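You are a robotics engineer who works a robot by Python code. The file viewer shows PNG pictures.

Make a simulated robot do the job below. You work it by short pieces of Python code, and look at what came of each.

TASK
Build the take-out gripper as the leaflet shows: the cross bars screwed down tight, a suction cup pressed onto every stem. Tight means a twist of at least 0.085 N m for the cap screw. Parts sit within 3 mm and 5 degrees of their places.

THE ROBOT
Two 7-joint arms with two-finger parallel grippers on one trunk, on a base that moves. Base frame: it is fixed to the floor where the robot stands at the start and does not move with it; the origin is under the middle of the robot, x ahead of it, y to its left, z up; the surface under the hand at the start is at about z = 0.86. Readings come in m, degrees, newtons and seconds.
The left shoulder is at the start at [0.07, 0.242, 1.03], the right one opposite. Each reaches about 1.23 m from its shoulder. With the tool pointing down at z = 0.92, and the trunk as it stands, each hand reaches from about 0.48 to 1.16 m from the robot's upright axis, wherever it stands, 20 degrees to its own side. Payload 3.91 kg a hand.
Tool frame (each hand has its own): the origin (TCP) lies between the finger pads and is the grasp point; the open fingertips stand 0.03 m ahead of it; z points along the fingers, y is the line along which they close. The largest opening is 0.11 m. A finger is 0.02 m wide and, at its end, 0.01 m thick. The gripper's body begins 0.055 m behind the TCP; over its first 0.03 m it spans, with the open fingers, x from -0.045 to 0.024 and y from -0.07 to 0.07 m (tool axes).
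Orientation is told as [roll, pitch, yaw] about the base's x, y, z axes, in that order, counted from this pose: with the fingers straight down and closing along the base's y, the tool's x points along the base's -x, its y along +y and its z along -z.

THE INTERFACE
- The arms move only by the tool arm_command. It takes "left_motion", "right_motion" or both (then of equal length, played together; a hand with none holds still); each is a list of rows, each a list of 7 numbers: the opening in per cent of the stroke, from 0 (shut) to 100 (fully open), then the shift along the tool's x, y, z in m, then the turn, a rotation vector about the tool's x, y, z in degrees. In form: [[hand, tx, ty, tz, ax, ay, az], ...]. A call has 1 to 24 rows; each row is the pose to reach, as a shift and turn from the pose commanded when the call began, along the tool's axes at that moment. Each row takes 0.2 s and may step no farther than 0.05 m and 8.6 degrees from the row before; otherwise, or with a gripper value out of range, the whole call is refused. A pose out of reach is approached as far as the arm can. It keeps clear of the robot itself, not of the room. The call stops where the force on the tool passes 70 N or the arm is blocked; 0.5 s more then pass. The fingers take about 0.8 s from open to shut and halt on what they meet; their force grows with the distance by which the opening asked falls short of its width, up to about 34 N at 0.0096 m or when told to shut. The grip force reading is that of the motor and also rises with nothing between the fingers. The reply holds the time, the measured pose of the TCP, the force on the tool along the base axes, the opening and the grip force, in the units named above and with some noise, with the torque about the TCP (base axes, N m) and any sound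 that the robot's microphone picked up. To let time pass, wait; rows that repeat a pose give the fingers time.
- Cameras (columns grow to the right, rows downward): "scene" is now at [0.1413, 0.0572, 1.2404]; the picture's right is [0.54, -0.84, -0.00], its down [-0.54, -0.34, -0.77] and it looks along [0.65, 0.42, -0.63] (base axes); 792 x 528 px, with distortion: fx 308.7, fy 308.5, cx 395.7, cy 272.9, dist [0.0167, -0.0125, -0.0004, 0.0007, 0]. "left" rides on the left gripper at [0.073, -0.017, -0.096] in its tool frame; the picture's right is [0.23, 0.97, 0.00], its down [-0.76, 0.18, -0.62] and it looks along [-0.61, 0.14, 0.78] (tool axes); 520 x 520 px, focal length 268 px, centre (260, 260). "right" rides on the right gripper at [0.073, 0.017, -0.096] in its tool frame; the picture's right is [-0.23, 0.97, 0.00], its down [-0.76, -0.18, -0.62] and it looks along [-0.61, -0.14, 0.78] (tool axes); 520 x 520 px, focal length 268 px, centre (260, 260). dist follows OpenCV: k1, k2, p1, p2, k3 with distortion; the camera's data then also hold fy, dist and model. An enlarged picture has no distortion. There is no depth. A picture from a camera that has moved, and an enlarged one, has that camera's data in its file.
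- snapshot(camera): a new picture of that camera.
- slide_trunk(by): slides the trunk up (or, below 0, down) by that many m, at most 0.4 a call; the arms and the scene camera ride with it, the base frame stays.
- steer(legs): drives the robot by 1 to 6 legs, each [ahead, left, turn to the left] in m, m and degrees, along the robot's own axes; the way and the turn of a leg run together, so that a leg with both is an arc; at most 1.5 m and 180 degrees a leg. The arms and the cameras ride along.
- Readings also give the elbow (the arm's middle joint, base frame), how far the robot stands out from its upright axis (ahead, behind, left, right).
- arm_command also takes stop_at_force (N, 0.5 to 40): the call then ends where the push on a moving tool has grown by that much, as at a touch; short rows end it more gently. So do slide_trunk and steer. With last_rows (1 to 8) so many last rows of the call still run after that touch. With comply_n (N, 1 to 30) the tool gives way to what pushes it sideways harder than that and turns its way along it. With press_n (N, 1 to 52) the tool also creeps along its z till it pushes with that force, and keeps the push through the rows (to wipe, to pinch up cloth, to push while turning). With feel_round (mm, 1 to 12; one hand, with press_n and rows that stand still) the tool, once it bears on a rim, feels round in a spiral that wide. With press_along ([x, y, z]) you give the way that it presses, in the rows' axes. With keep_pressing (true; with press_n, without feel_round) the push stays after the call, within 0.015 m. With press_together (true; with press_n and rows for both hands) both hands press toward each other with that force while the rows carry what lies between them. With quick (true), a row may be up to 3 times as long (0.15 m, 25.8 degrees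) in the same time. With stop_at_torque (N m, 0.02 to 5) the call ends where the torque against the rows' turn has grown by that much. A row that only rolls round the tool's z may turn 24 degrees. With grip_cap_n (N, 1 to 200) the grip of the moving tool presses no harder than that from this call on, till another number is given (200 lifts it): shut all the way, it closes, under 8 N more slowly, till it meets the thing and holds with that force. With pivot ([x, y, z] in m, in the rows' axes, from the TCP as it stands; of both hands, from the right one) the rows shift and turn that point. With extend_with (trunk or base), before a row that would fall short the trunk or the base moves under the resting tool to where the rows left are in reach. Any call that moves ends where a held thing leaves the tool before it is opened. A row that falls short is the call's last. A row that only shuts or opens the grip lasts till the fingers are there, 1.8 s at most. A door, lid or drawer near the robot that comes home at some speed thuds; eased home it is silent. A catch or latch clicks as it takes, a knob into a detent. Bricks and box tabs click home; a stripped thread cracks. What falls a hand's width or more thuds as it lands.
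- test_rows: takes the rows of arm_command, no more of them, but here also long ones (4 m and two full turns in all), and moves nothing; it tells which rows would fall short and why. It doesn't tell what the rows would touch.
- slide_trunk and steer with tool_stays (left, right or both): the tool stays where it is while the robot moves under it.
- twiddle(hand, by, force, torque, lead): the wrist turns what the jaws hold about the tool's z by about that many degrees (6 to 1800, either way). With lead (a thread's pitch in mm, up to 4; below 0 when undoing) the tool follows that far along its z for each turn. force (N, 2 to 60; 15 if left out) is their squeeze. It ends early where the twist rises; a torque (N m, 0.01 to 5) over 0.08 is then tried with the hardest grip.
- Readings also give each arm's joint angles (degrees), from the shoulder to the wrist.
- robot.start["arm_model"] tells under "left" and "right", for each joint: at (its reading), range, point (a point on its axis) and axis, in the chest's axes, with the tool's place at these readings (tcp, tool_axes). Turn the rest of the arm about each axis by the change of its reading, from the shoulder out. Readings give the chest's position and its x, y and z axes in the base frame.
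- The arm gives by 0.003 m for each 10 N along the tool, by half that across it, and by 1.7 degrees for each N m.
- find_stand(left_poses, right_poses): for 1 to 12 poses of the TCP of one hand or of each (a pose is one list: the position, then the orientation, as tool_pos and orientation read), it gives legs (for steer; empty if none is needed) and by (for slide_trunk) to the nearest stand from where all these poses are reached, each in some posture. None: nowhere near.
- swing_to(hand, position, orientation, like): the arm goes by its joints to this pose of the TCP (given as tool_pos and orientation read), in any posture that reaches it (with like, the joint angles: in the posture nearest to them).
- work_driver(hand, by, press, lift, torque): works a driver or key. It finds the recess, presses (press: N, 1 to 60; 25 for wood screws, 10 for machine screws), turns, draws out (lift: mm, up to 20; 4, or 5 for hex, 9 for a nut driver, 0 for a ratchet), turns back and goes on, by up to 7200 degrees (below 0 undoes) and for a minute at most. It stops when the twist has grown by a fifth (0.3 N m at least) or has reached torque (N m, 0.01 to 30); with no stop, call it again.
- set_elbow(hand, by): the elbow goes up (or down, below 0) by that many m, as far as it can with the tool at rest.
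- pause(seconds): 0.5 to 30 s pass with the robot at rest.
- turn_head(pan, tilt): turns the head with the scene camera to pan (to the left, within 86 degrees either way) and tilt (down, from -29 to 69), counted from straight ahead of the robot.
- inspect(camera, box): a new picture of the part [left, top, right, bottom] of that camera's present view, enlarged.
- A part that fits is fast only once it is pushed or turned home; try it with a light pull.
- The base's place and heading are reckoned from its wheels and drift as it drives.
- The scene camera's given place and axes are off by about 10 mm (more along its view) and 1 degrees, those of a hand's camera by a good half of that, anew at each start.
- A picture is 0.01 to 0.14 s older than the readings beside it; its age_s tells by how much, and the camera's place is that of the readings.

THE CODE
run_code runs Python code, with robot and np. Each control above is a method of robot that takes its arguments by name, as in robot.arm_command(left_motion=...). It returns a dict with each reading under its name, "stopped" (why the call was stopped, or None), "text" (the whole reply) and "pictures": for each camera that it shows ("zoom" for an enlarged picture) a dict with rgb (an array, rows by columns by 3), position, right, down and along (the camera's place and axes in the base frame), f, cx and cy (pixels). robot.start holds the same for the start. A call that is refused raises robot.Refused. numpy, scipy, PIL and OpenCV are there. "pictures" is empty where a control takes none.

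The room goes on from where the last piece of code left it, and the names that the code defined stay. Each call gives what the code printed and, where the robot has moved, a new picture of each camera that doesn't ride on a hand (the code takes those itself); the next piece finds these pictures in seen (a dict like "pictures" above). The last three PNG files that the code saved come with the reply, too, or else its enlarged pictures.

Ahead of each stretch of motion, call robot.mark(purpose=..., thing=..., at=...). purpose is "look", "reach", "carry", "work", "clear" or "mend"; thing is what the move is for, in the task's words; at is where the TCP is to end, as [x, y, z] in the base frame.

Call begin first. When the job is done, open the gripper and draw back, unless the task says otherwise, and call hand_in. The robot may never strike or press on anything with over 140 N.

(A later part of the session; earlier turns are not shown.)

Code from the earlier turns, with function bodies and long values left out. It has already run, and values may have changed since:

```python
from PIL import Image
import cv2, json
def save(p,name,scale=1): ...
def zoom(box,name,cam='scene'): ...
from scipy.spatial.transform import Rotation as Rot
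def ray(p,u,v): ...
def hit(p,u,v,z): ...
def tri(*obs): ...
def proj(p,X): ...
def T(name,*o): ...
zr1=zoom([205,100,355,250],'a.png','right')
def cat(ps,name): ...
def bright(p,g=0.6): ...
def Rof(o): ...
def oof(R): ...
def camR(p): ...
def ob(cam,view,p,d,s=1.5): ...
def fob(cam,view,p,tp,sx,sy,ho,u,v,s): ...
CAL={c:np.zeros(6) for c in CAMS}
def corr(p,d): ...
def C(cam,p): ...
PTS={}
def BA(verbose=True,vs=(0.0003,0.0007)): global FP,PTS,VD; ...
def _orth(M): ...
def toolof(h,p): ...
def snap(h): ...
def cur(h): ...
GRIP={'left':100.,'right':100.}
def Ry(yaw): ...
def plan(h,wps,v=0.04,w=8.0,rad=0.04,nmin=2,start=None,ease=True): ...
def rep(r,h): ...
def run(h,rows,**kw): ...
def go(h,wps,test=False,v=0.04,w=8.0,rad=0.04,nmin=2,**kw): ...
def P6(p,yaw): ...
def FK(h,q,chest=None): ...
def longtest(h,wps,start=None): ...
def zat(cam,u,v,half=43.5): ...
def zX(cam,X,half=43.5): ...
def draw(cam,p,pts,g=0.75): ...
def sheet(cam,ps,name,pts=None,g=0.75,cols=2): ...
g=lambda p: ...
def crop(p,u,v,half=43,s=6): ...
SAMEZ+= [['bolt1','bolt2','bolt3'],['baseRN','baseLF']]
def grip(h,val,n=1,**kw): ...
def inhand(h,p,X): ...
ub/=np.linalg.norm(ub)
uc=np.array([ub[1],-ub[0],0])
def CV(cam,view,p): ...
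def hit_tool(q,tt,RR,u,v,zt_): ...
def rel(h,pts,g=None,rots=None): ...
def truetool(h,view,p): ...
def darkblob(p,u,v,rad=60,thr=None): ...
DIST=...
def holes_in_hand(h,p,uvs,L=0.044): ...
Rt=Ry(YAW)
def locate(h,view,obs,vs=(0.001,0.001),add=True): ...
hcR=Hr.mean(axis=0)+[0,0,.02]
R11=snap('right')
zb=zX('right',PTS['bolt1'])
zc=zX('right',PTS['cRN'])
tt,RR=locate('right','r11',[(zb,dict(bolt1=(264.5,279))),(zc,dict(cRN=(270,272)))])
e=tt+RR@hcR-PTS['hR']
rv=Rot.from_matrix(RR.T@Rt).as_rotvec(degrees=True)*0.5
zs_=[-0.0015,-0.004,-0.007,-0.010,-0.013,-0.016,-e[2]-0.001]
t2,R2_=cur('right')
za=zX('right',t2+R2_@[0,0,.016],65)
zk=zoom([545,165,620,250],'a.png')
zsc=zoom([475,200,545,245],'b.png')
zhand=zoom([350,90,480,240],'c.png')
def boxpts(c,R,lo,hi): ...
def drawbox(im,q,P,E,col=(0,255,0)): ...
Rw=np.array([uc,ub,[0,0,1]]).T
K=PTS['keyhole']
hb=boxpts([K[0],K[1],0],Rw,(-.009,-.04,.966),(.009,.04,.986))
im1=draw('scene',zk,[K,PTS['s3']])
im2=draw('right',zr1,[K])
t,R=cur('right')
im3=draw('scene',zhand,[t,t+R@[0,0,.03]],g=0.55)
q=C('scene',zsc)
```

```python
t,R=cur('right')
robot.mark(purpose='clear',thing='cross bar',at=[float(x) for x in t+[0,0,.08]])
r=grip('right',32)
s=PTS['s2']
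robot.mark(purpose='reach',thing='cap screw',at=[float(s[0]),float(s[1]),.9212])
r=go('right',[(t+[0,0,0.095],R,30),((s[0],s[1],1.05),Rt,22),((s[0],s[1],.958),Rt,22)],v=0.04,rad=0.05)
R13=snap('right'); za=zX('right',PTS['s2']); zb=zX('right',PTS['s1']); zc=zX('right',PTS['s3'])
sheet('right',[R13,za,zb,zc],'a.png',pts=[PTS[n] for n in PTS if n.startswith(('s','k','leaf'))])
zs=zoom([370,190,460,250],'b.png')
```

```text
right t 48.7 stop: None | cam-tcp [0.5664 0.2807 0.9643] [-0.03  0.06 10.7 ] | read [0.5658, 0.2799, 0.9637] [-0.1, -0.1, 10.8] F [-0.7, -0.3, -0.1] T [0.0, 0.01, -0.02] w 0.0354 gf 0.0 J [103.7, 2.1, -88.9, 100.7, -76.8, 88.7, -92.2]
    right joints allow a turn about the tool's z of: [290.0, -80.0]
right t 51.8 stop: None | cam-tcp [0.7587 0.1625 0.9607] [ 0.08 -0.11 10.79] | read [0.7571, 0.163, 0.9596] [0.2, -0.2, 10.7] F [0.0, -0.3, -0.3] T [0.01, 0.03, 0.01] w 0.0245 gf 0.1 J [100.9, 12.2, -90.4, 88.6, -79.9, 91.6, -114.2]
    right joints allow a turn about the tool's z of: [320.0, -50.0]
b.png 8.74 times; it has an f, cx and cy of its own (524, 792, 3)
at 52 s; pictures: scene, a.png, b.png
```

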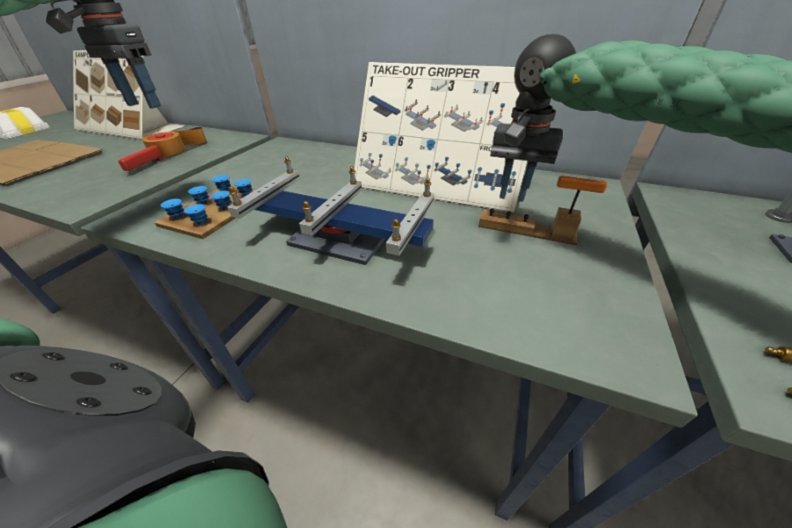

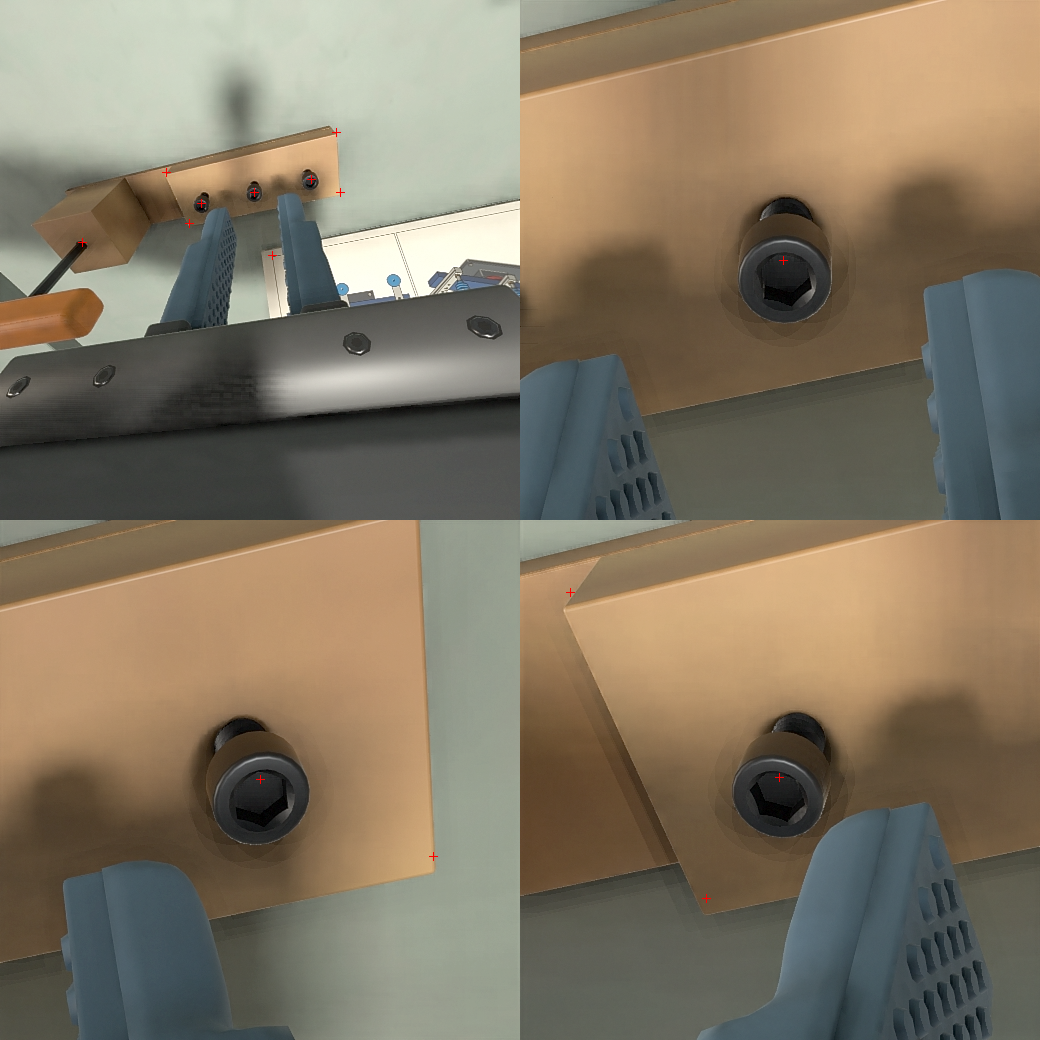

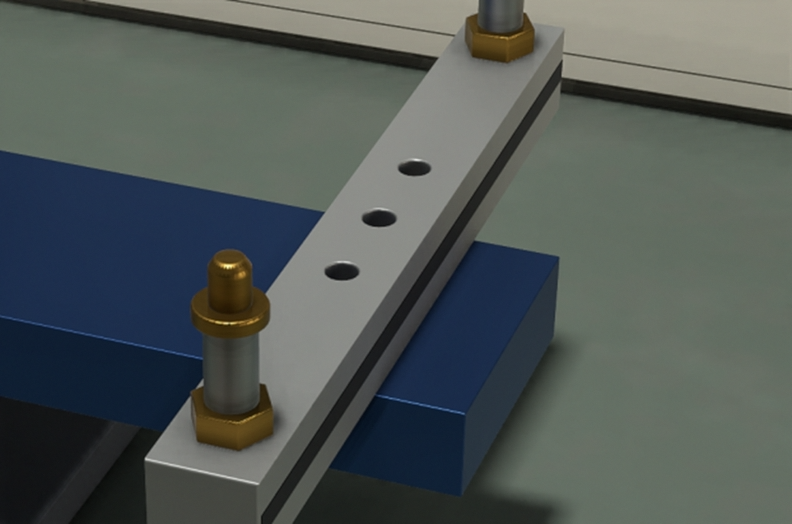

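```python
ob('right','r13',za,dict(s2=(265.5,280)),1); ob('right','r13',zb,dict(s1=(261,279),kFL=(434,351)),1); ob('right','r13',zc,dict(s3=(259,276.5),kNR=(44,90),kFR=(186,395)),1)
ob('right','r13',R13,dict(keyhole=(81.5,245)),0.8)
BA(verbose=['s','k','h'],vs=(0.001,0.001))
tt,RR=truetool('right','r13',R13); print(tt-toolof('right',R13)[0]); print('s2 in tool',1000*RR.T@(PTS['s2']-tt))
print('head dia',93/za['f']*((PTS['s2']-C('right',za)['position'])@C('right',za)['along']))
def gotrue(h,tt,target,R,g,**kw):
    bias=tt-cur(h)[0]; return go(h,[(np.array(target)-bias,R,g)],**kw)
r=gotrue('right',tt,PTS['s2']+[0,0,.0255],Rt,19,v=0.012)
R14=snap('right'); za=zX('right',PTS['s2']); zb=zX('right',PTS['s1']); zc=zX('right',PTS['kNL'])
sheet('right',[R14,za,zb,zc],'a.png',pts=[PTS[n] for n in PTS if n.startswith(('s','k','leaf'))])
zs=zoom([480,195,550,240],'b.png')
```

```text
cost 48.09639280589004 n 633 fp [0.0098 0.0299 0.0008]
scene [14.6902 14.196   6.9091] [-0.9759 -0.7381  0.4285] +- [1.0744 1.2436 0.9601] [0.1084 0.0823 0.069 ]
left [ 4.4011 -1.8187 -9.3842] [-0.1996  0.3122  0.646 ] +- [0.2664 0.6786 0.9616] [0.0994 0.0811 0.0653]
right [2.0117 1.5408 5.9004] [ 0.0389 -0.0062 -0.1294] +- [0.32   0.6766 0.9293] [0.1097 0.1089 0.0703]
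finger res [-0.1 -0.2 -0.1  0.2 -0.1  0.1 -0.2 -0.4 -0.1 -0.5  0.5 -0.3 -0.1  0.5 -0.1  1.1  0.1 -0.1 -0.6 -0.3 -0.1  0.4 -0.1  0.2  0.1  0.1  0.  -0.  -0.1 -0.5 -0.3
 -0.1 -0.3 -0.4  0.6  0.3]
hL [0.5048 0.596  0.9294] [0.5 0.4 1.2]
hM [0.5345 0.4388 0.9294] [0.4 0.3 1.1]
hR [0.5644 0.2817 0.9293] [0.4 0.3 1.1]
kFL [0.7693 0.2188 0.8811] [0.6 0.5 1.3]
kFR [0.7898 0.1111 0.8812] [0.7 0.6 1.3]
kNL [0.7307 0.2114 0.8812] [0.6 0.5 1.2]
kNR [0.7508 0.1036 0.8813] [0.6 0.6 1.3]
keyhole [0.78   0.053  0.9161] [0.8 0.7 1.4]
s1 [0.7534 0.1956 0.8962] [0.6 0.5 1.2]
s2 [0.7599 0.1612 0.8964] [0.6 0.5 1.2]
s3 [0.7663 0.1269 0.8964] [0.6 0.5 1.2]
[-0.0011  0.0003 -0.0013]
s2 in tool [-1.8581 -2.0836 63.0322]
head dia 0.009690493448803619
right t 53.2 stop: None | cam-tcp [0.7608 0.1615 0.9199] [-0.05  0.1  10.8 ] | read [0.7618, 0.161, 0.9204] [0.1, -0.1, 10.7] F [-0.5, 0.1, 1.4] T [0.01, -0.02, -0.02] w 0.0215 gf 0.0 J [98.8, 12.4, -91.7, 88.9, -81.9, 89.9, -114.3]
    right joints allow a turn about the tool's z of: [310.0, -50.0]
b.png 11.39 times; it has an f, cx and cy of its own (524, 792, 3)
at 53 s; pictures: scene, a.png, b.png
```

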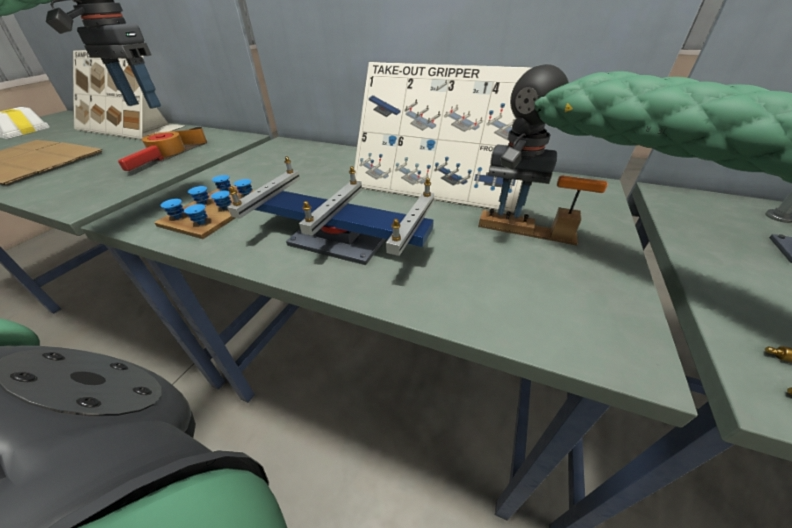

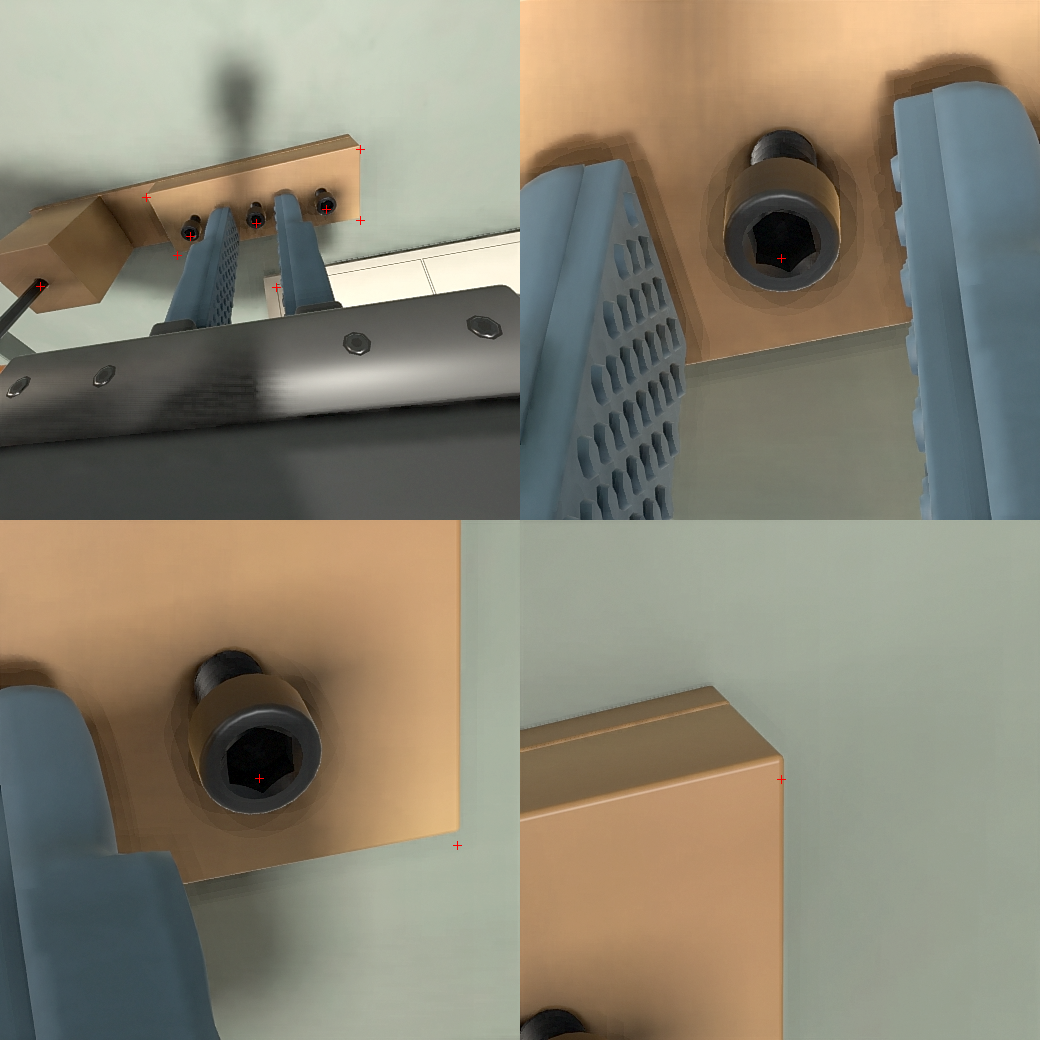

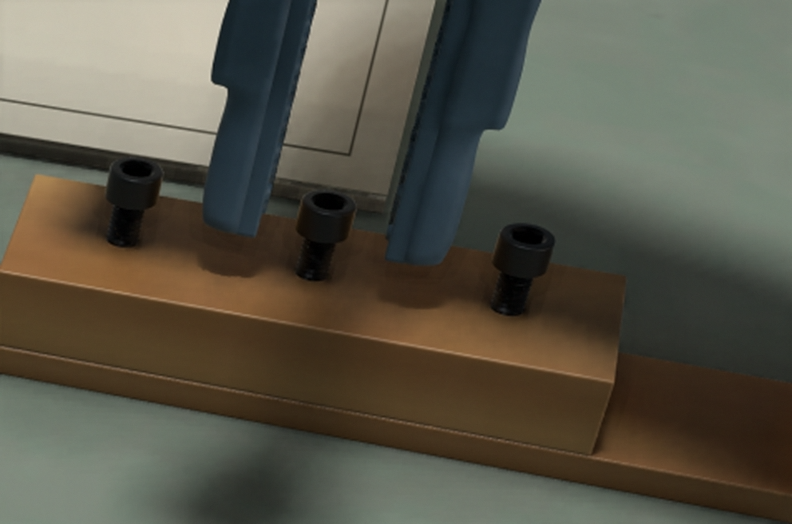

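```python
tt,RR=locate('right','r14',[(za,dict(s2=(262.5,243))),(zb,dict(s1=(261,239),kFL=(459,310))),(zc,dict(kNL=(263,237))),(R14,dict(keyhole=(40,285)))])
print('s2 in tool',1000*RR.T@(PTS['s2']-tt))
q=C('scene',zs); print([proj(q,PTS[n]) for n in('s1','s2','s3')])
print([proj(q,tt+RR@[sx*.0098,sy*.0115,.03]) for sx in(1,-1) for sy in (1,-1)])
```

```text
locate r14 res [-1.5 -1.5  0.1  0.5  1.  -0.9  0.5  2.1 -0.5 -1.7] true-cam [ 1.36 -0.12  0.42] [0.7622 0.1614 0.9203] [-0.03  0.08 10.77]
s2 in tool [ 2.291   0.3164 23.9419]
[array([137.4655, 170.2503]), array([329.7883, 202.4674]), array([527.8863, 236.0159])]
[array([255.5267, 239.718 ]), array([384.1489, 262.0198]), array([269.1037, 190.9023]), array([395.1763, 212.2389])]
at 53 s; pictures: none, as the robot has not moved
```

```python
r=run('right',[[16,0.0021,0.0002,-0.0012,0,0,0],[0,0.0021,0.0002,-0.0012,0,0,0]])
R15=snap('right'); za=zX('right',PTS['s2']); zb=zX('right',PTS['s1']); zc=zX('right',PTS['kNL'])
sheet('right',[R15,za,zb,zc],'a.png',pts=[PTS[n] for n in PTS if n.startswith(('s','k','leaf'))])
zs=zoom([480,195,550,240],'b.png')
```

```text
right t 53.9 stop: None | cam-tcp [0.7602 0.1607 0.9208] [ 0.09  0.11 10.77] | read [0.76, 0.1607, 0.9224] [-0.1, 0.0, 10.8] F [1.4, 1.8, 0.4] T [0.04, 0.01, -0.01] w 0.0083 gf 34.1 J [98.8, 12.5, -91.7, 89.2, -81.8, 89.9, -114.2]
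    right joints allow a turn about the tool's z of: [310.0, -50.0]
b.png 11.39 times; it has an f, cx and cy of its own (524, 792, 3)
at 54 s; pictures: scene, a.png, b.png
```

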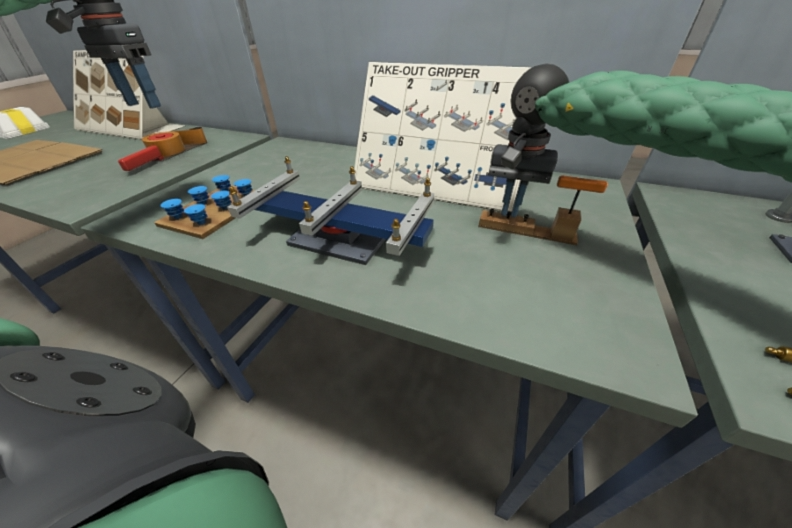

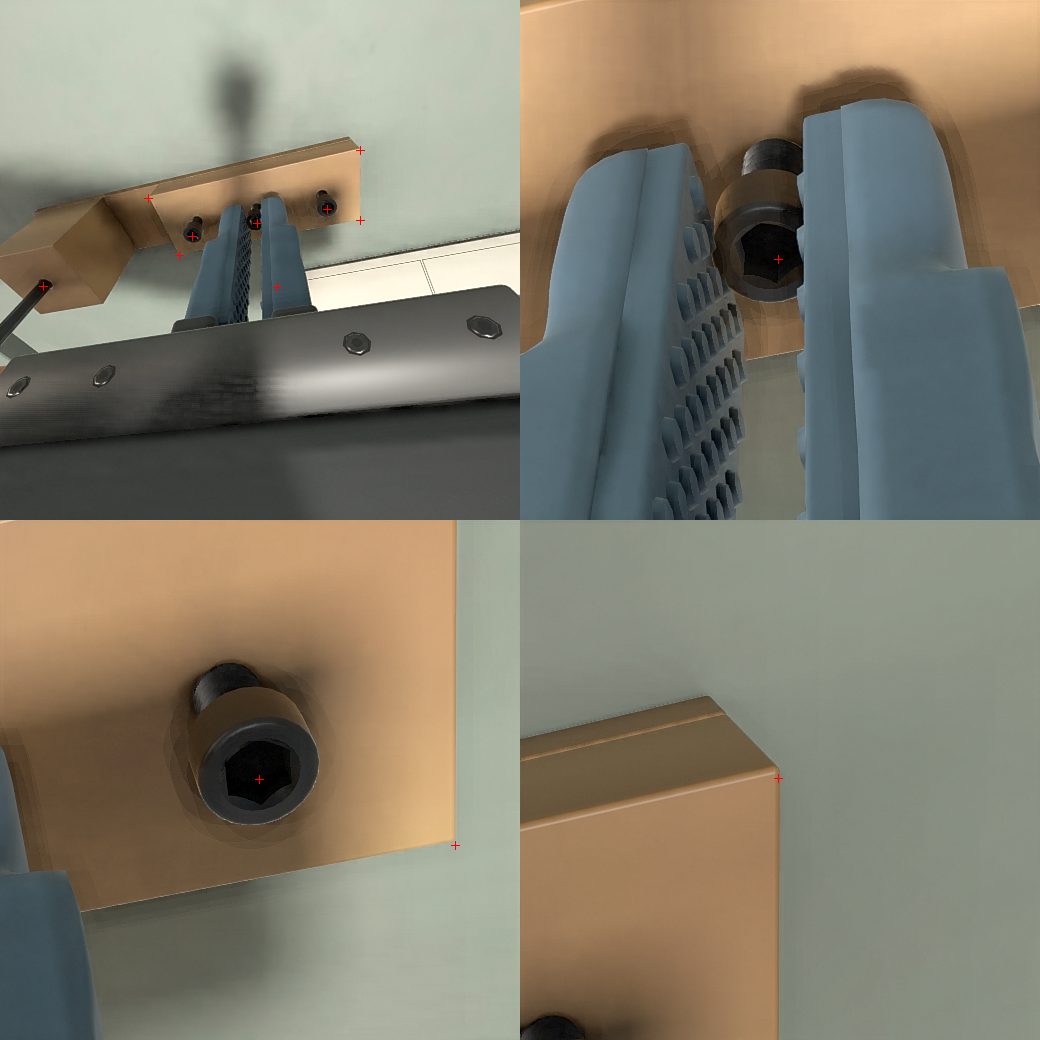

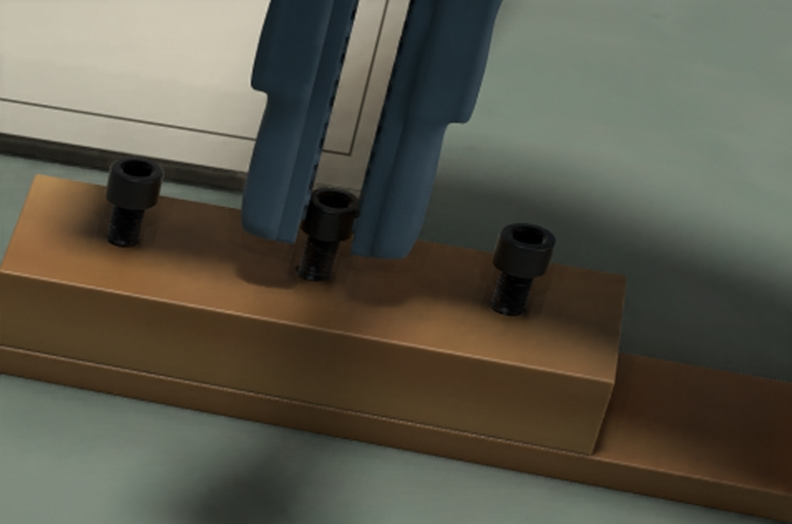

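```python
t,R=cur('right')
topM=PTS['hM']+[0,0,.02]
robot.mark(purpose='carry',thing='cap screw',at=[float(x) for x in topM+[0,0,.036]])
r=go('right',[(t+[0,0,0.03],R,0),(t+[0,0,0.15],R,0),(topM+[0,0,.125],Rt,0),(topM+[0,0,.056+.012],Rt,0)],v=0.036,rad=[0.005,0.05,0.035])
R16=snap('right'); tt,RR=toolof('right',R16); za=zX('right',tt+RR@[0,0,.045]); zb=zX('right',PTS['hM']-.08*uc+[0,0,.0548]); zc=zX('right',PTS['bolt2'])
sheet('right',[R16,za,zb,zc],'a.png',pts=[topM,topM+.022*uc,topM-.022*uc,PTS['hM']-.08*uc+[0,0,.0548],PTS['bolt2'],PTS['bolt1'],tt+RR@[0,0,.056],tt+RR@[0,0,.025]])
zs=zoom([305,165,375,215],'b.png')
```

```text
right t 57.8 stop: None | cam-tcp [0.5325 0.441  1.015 ] [ 0.01  0.02 10.7 ] | read [0.5324, 0.4404, 1.0152] [-0.1, 0.0, 10.8] F [0.6, 0.2, -0.2] T [-0.01, 0.0, 0.03] w 0.0083 gf 33.8 J [108.1, -14.8, -86.4, 82.3, -73.0, 90.8, -92.9]
    right joints allow a turn about the tool's z of: [210.0, -80.0]
b.png 10.49 times; it has an f, cx and cy of its own (524, 792, 3)
at 58 s; pictures: scene, a.png, b.png
```

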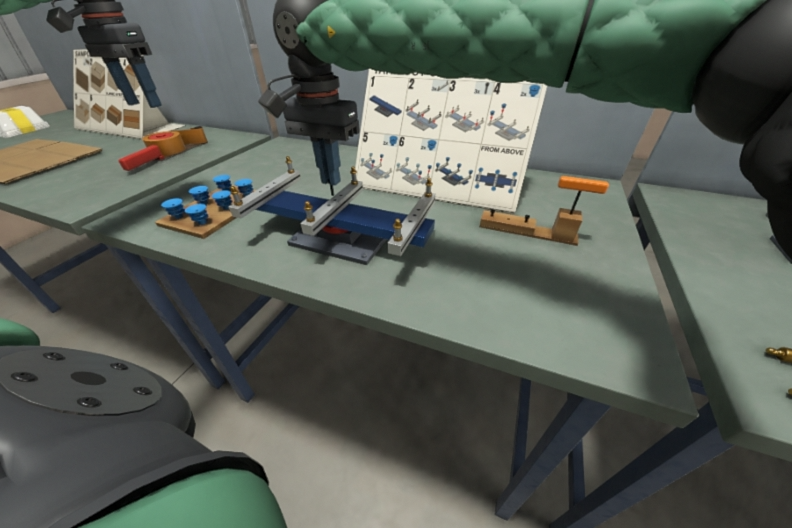

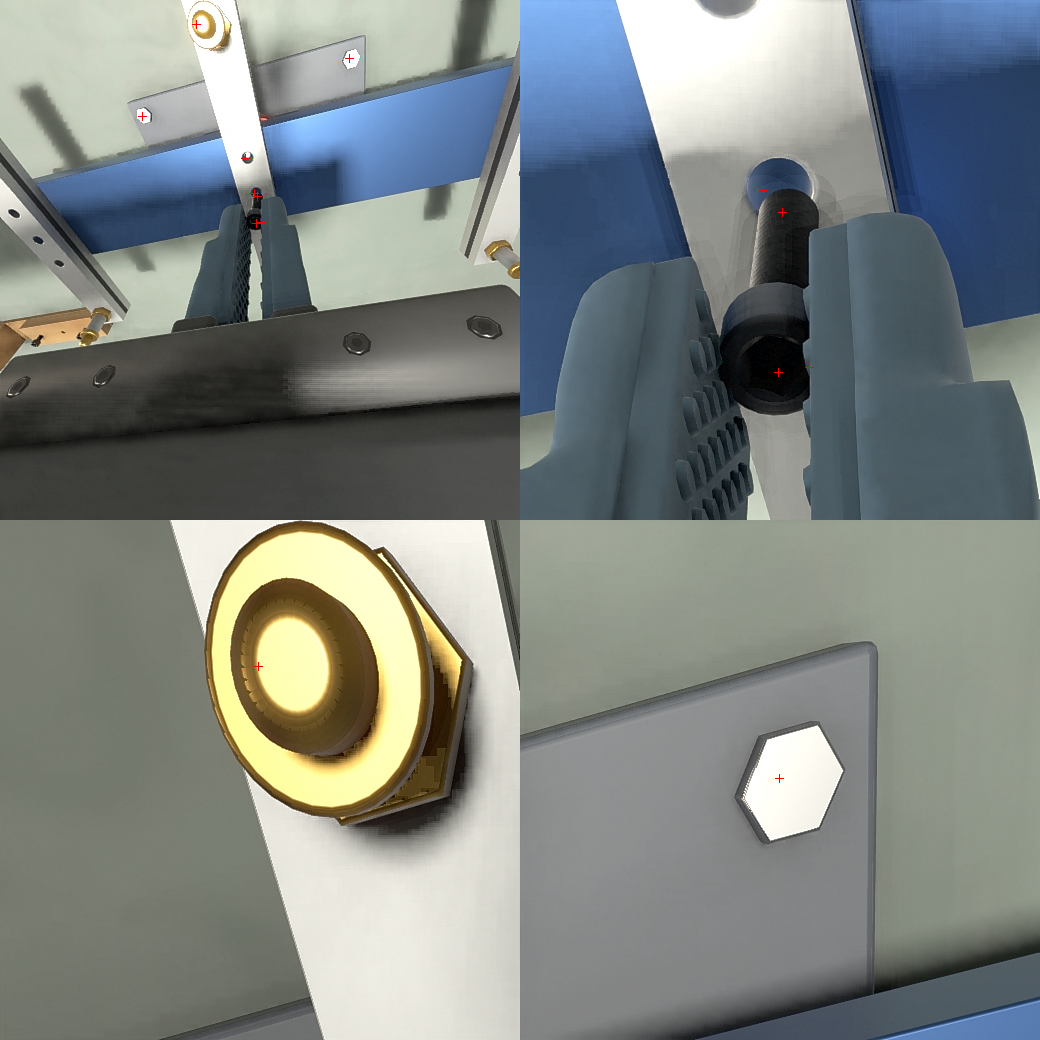

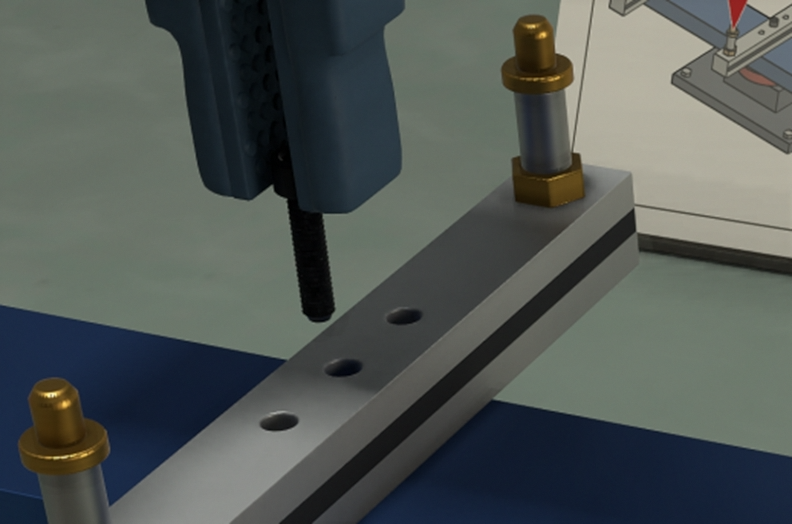

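```python
for nm,h in (('bM','hM'),('bR','hR')):
    PTS[nm+'h1']=PTS[h]-.022*uc+[0,0,.02];PTS[nm+'h2']=PTS[h]+[0,0,.02];PTS[nm+'h3']=PTS[h]+.022*uc+[0,0,.02];PTS[nm+'sN']=PTS[h]-.08*uc+[0,0,.0548];PTS[nm+'sF']=PTS[h]+.08*uc+[0,0,.0548]
zd=zX('right',PTS['bMh1']); ze=zX('right',PTS['bolt1']); zf=zX('right',PTS['bRh2'])
sheet('right',[zd,ze,zf],'a.png',pts=[PTS[n] for n in PTS if n.startswith(('bM','bR','bolt'))])
```

```text
at 58 s; pictures: a.png
```

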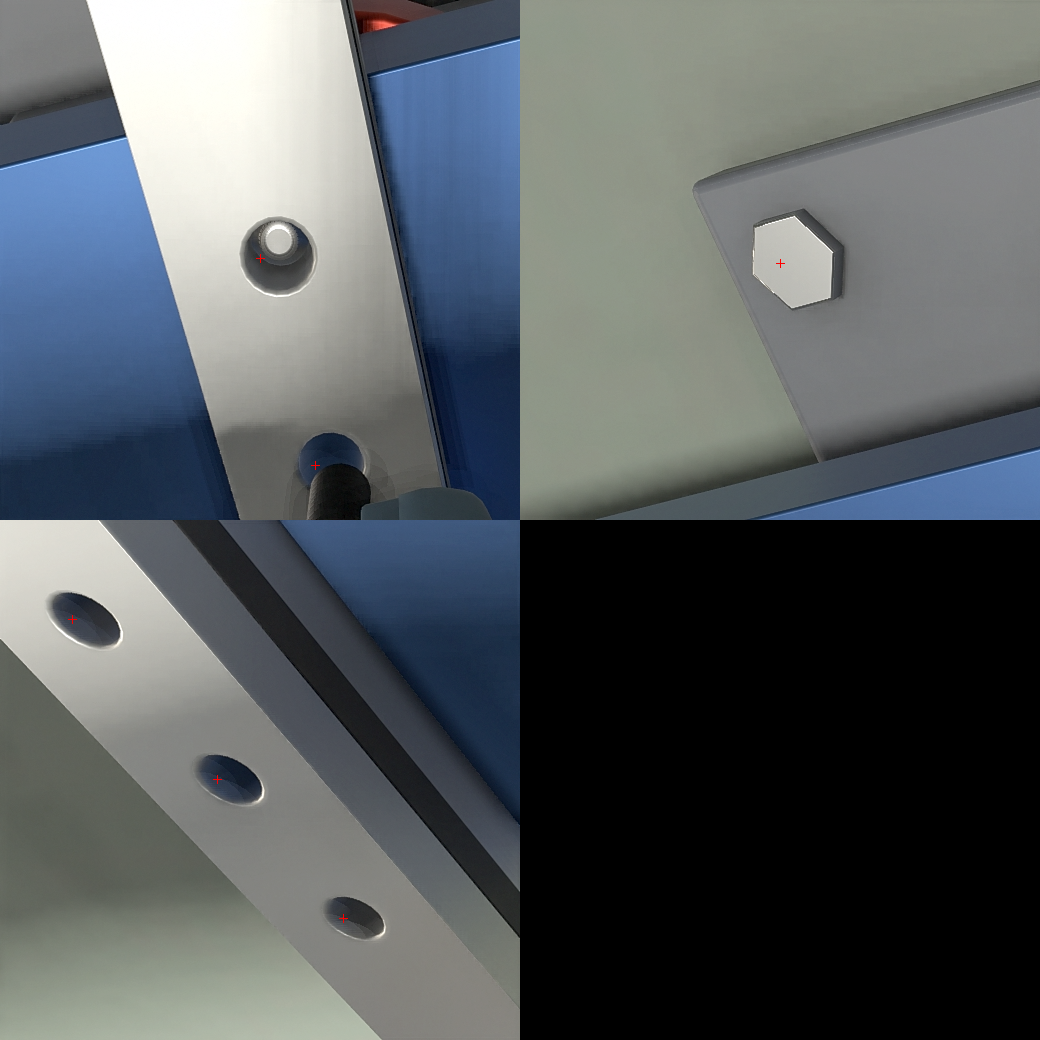

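```python
ob('right','r16',zd,dict(bMh1=(278.5,256.5),pMN=(278.5,238.5)),1); ob('right','r16',za,dict(bMh2=(259.5,188)),1.5); ob('right','r16',zb,dict(bMsN=(293,144)),1.5)
ob('right','r16',zc,dict(bolt2=(273,263.5)),1); ob('right','r16',ze,dict(bolt1=(273,262)),1); ob('right','r16',zf,dict(bRh1=(85,99.5),bRh2=(230.5,259.5),bRh3=(355.5,398)),1)
ob('scene','s3',zs,dict(bMh1=(279,421.5),bMh2=(343.5,367.5),bMh3=(404,316),bMsN=(52,385),bMsF=(533,22)),2)
SAMEZ[:]=[g for g in SAMEZ if 'bLh1' not in g and 'bLsN' not in g]+[['b%sh%d'%(a,i) for a in 'LMR' for i in (1,2,3)],['b%ss%s'%(a,i) for a in 'LMR' for i in 'NF']]
DIST+=[('bMh1','bMh3',.044,.0001),('bRh1','bRh3',.044,.0001),('bMsN','bMsF',.16,.0002),('bLsN','bLsF',.16,.0002),('bMh2','hM',.02,.0002),('bRh2','hR',.02,.0002),('bLh2','hL',.02,.0002)]
BA(verbose=['bM','bR','bL','h'],vs=(0.001,0.001))
tt,RR=truetool('right','r16',R16); print(tt-toolof('right',R16)[0])
tip,e=tri((CV('right','r16',za),268.5,215),(CV('scene','s3',zs),318.5,311)); print('tip',tip,e,'in tool',1000*RR.T@(tip-tt),'to hole',1000*(tip-PTS['bMh2']))
print('head',1000*hit_tool(CV('right','r16',za),tt,RR,256,365,.0249))
```

```text
cost 55.71778510360157 n 704 fp [0.0098 0.0299 0.0008]
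scene [14.5826 14.4515  6.9947] [-0.9499 -0.7257  0.4283] +- [1.0314 1.1805 0.9281] [0.0975 0.0799 0.0652]
left [ 4.4269 -1.8239 -9.3917] [-0.2028  0.3024  0.6643] +- [0.2595 0.6755 0.9524] [0.0961 0.0782 0.0641]
right [1.979  1.6784 5.8576] [ 0.0887  0.0007 -0.1323] +- [0.293  0.6714 0.9187] [0.104  0.0991 0.0668]
finger res [-0.1 -0.2 -0.1  0.3 -0.   0.  -0.1 -0.4 -0.  -0.5  0.5 -0.3 -0.1  0.5 -0.1  1.1  0.1 -0.2 -0.6 -0.4 -0.1  0.4 -0.1  0.2  0.   0.2  0.  -0.  -0.1 -0.6 -0.2
 -0.1 -0.3 -0.4  0.6  0.3]
bLh1 [0.4838 0.5919 0.9496] [0.5 0.4 1.1]
bLh2 [0.5054 0.596  0.9496] [0.5 0.4 1.1]
bLh3 [0.5271 0.6001 0.9494] [0.5 0.4 1.1]
bLsF [0.584  0.6112 0.9842] [0.5 0.9 1.2]
bLsN [0.4268 0.5815 0.9842] [0.4 0.4 1.2]
bMh1 [0.5126 0.435  0.9495] [0.4 0.3 1.1]
bMh2 [0.5341 0.439  0.9494] [0.4 0.3 1.1]
bMh3 [0.5558 0.4431 0.9494] [0.4 0.6 1.1]
bMsF [0.6129 0.4537 0.9841] [0.4 0.6 1.1]
bMsN [0.4556 0.4244 0.9844] [0.4 0.4 1.1]
bRh1 [0.5428 0.2775 0.9495] [0.5 0.7 1.2]
bRh2 [0.5646 0.2817 0.9494] [0.5 0.5 1.1]
bRh3 [0.586  0.286  0.9495] [0.5 0.5 1.1]
hL [0.5048 0.5961 0.9295] [0.4 0.3 1.1]
hM [0.5345 0.4389 0.9294] [0.4 0.3 1.1]
hR [0.5643 0.2818 0.9294] [0.4 0.3 1.1]
[-0.0003 -0.0015  0.0002]
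tip [0.5315 0.4402 0.9614] [0.0001, 0.0001] in tool [ 0.6298  0.8692 53.713 ] to hole [-2.6787  1.2042 12.0251]
head [ 0.7822 -0.0033 24.9   ]
at 58 s; pictures: none, as the robot has not moved
```

```python
tipT=RR.T@(tip-tt); e=tip-PTS['bMh2']
r=run('right',rel('right',[(-e[0]*.5,-e[1]*.5,-.003),(-e[0]*.9,-e[1]*.9,-.006),(-e[0]*.9,-e[1]*.9,-.008)]))
R17=snap('right'); tt,RR=toolof('right',R17); za=zX('right',PTS['bMh2']-.011*uc); zb=zX('right',PTS['bMsN']); zc=zX('right',PTS['bolt2']); zd=zX('right',PTS['bolt1'])
sheet('right',[za,zb,zc,zd],'a.png',pts=[PTS[n] for n in PTS if n.startswith(('bM','bR','bolt'))])
zs=zoom([305,165,375,215],'b.png')
```

```text
right t 58.5 stop: None | cam-tcp [0.5372 0.4397 1.0086] [-0.03  0.08 10.71] | read [0.5357, 0.4389, 1.0087] [0.0, 0.0, 10.7] F [0.1, 0.6, 0.1] T [0.01, 0.01, -0.02] w 0.0083 gf 34.0 J [107.7, -14.7, -86.8, 82.3, -73.4, 90.6, -93.1]
    right joints allow a turn about the tool's z of: [220.0, -80.0]
b.png 10.49 times; it has an f, cx and cy of its own (524, 792, 3)
at 59 s; pictures: scene, a.png, b.png
```

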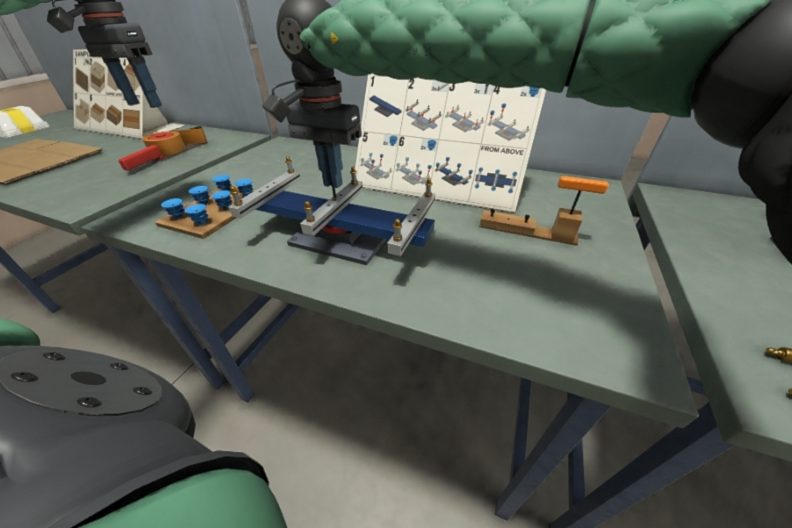

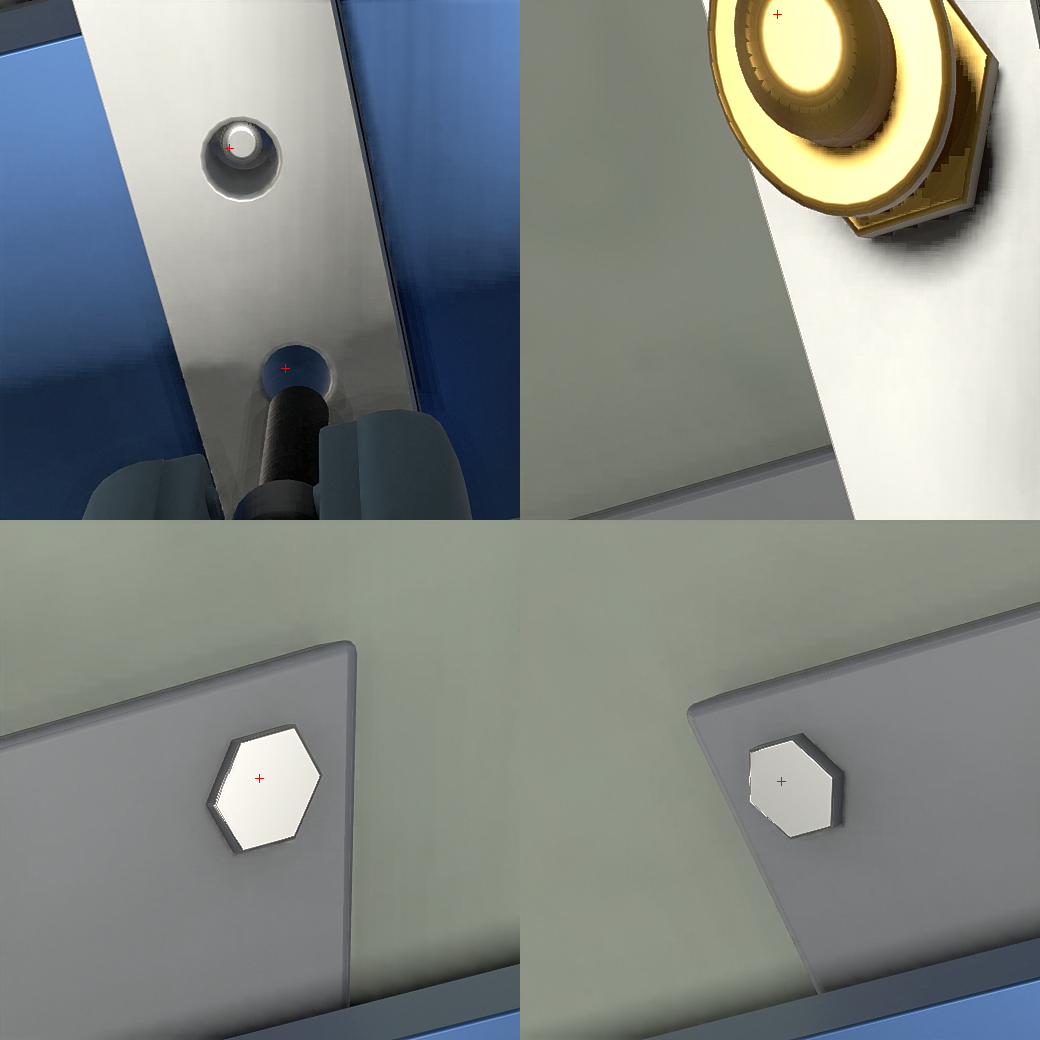

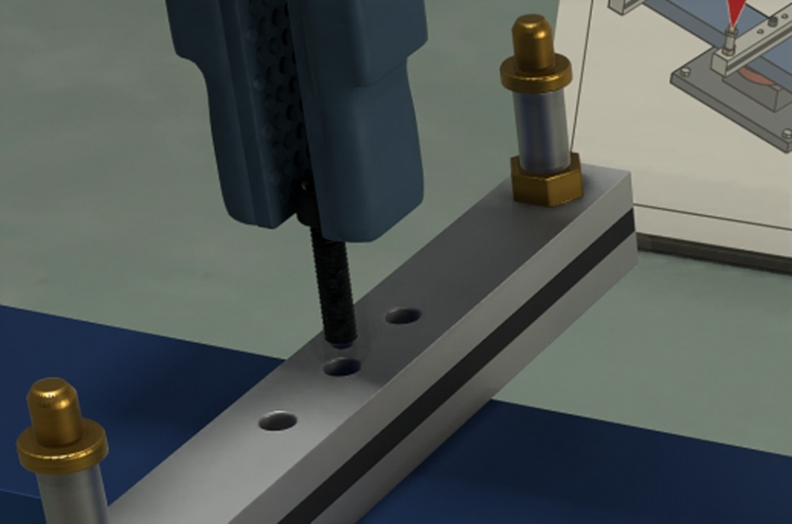

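```python
tt,RR=locate('right','r17',[(za,dict(bMh1=(241.5,159),bMh2=(296.5,376.5),pMN=(241,140.5))),(zc,dict(bolt2=(267,269.5))),(zd,dict(bolt1=(271,269)))])
e=tt+RR@tipT-PTS['bMh2']; print('tip err',e*1000)
zs_=[-.002,-.004,-.007,-.011,-.015,-.019,-.022,-.024,-.026,-.028]
r=run('right',rel('right',[(-e[0]*.7,-e[1]*.7+(0.0003 if z_<-.01 else 0),z_) for z_ in zs_]),stop_at_force=4)
t2,R2_=cur('right'); print('tip',1000*(t2+(tt-toolof('right',R17)[0])+R2_@tipT-PTS['bMh2']))
R18=snap('right'); za=zX('right',PTS['bMh2']-.011*uc); zb=zX('right',PTS['bMh2']+[0,0,.01]); zc=zX('right',PTS['bolt2']); zd=zX('right',PTS['bolt1'])
sheet('right',[za,zb,zc,zd],'a.png',pts=[PTS[n] for n in PTS if n.startswith(('bM','bR','bolt'))])
zs=zoom([305,165,375,215],'b.png')
```

```text
locate r17 res [-0.3 -0.3 -0.4  0.3 -0.2  0.6 -0.  -1.   0.8  0.2] true-cam [-0.95 -1.1  -0.06] [0.5362 0.4386 1.0085] [-0.02  0.1  10.73]
tip err [1.2071 0.2616 5.4267]
right t 60.9 stop: stopped in row 9 (right hand): the force on the tool changed by as much as was asked; the commanded pose now lies on the row's line, as far along as the tool got | cam-tcp [0.537  0.4403 0.9845] [ 0.26  0.1  10.76] | read [0.5361, 0.4387, 0.9861] [0.1, 0.0, 10.8] F [0.1, 4.1, -0.9] T [0.19, -0.01, -0.01] w 0.0082 gf 33.8 J [106.3, -14.6, -88.0, 83.4, -74.6, 89.1, -92.6]
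    right joints allow a turn about the tool's z of: [220.0, -80.0] / stopped in row 9 (right hand): the force on the tool changed by as much as was asked; the commanded pose now lies on the row's line, as far along as the tool got
tip [  1.0397   1.1499 -18.6761]
b.png 10.49 times; it has an f, cx and cy of its own (524, 792, 3)
at 61 s; pictures: scene, a.png, b.png
```

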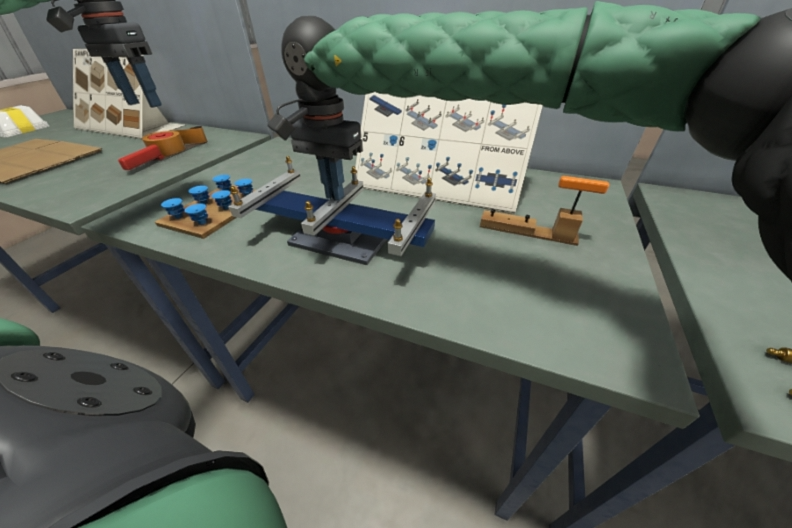

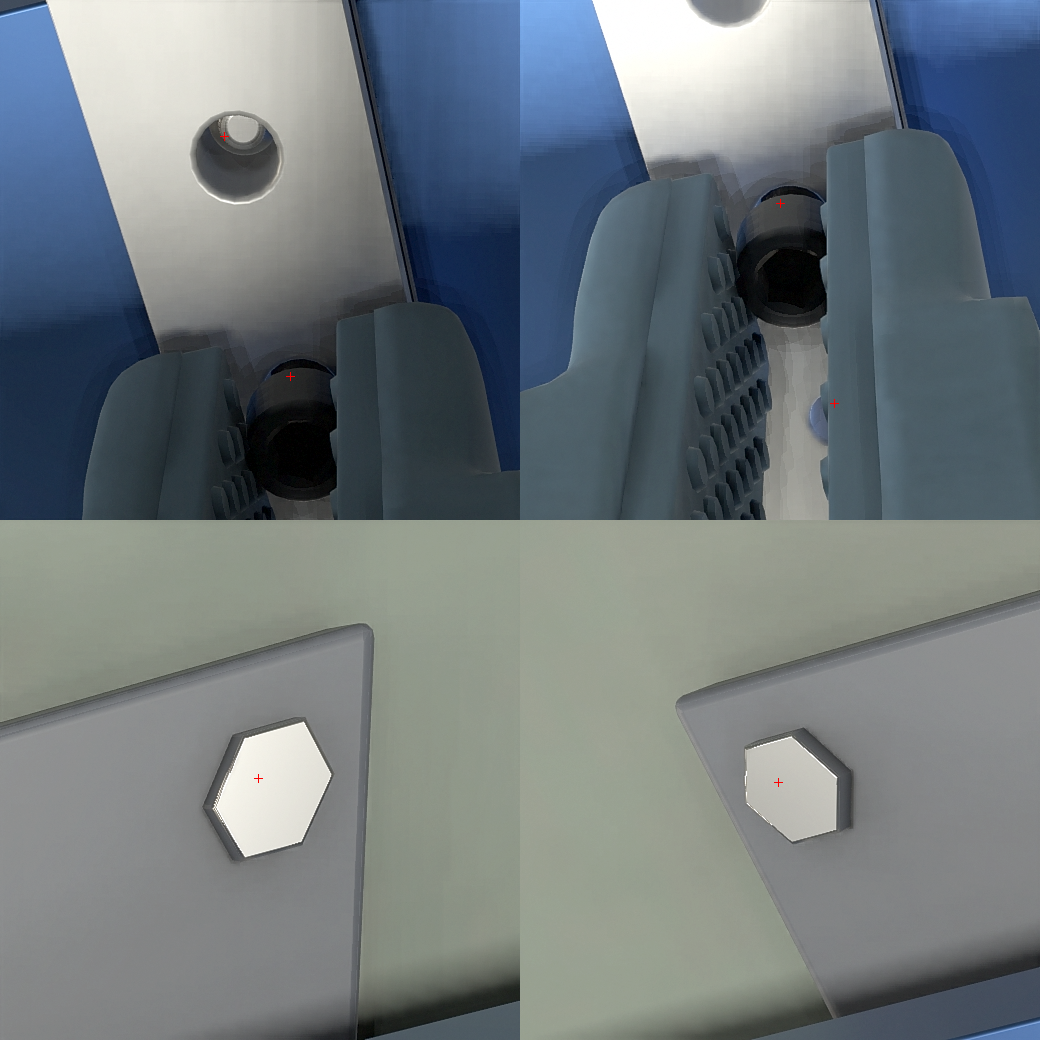

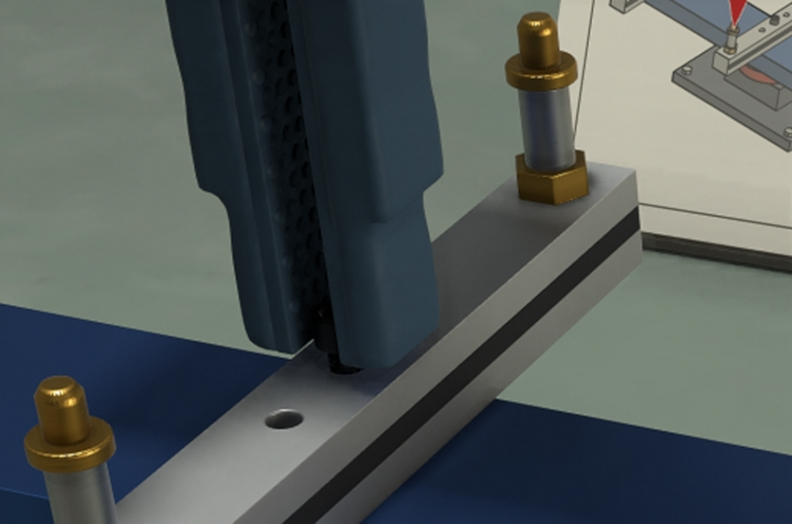

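```python
tt,RR=locate('right','r18',[(za,dict(pMN=(242,129))),(zc,dict(bolt2=(273,269))),(zd,dict(bolt1=(272,270)))])
print('axis err at head',1000*(tt+RR@[0,0,.028]-PTS['hM']))
print('head',1000*hit_tool(C('right',zb),*toolof('right',R18),272,280,.0249))
```

```text
locate r18 res [ 0.  -2.   0.4  0.8 -0.8  1.6] true-cam [-1.   -1.39 -0.68] [0.536  0.4389 0.9838] [ 0.23  0.08 10.76]
axis err at head [ 1.4905  0.1398 26.4239]
head [ 0.946  -0.1312 24.9   ]
at 61 s; pictures: none, as the robot has not moved
```

```python
r=run('right',rel('right',[(-0.0011,0.0005,-0.0002)]))
robot.mark(purpose='work',thing='cap screw',at=[float(x) for x in PTS['bMh2']+[0,0,.031]])
r=robot.twiddle(hand='right',by=1440,force=15,torque=0.2,lead=0.9); rep(r,'right')
GRIP['right']=r['right_width']/0.11*100
R19=snap('right'); tt,RR=toolof('right',R19); za=zX('right',tt+RR@[0,0,.03]); sheet('right',[R19,za],'a.png',pts=[PTS[n] for n in PTS if n.startswith(('bM','bR','bolt'))])
zs=zoom([305,165,375,215],'b.png')
```

```text
right t 61.2 stop: None | cam-tcp [0.5361 0.4391 0.9857] [-0.1  -0.21 10.28] | read [0.5351, 0.4379, 0.987] [-0.3, -0.3, 10.3] F [1.3, 3.4, 0.2] T [0.1, -0.05, 0.03] w 0.0082 gf 33.7 J [106.6, -14.7, -88.1, 83.2, -74.5, 89.3, -92.2]
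    right joints allow a turn about the tool's z of: [220.0, -80.0]
right t 120.0 stop: None | cam-tcp [0.5355 0.4387 0.982 ] [  0.33   0.48 169.92] | read [0.5345, 0.4394, 0.9832] [0.4, 0.4, 170.0] F [0.7, -0.2, 0.2] T [-0.03, 0.01, 0.02] w 0.0167 gf 0.0 J [111.5, -15.0, -92.6, 83.0, -69.0, 84.8, 106.6]
    fingers rolled: 1100.0 / strokes: 7
b.png 10.49 times; it has an f, cx and cy of its own (524, 792, 3)
at 120 s; pictures: scene, a.png, b.png
```

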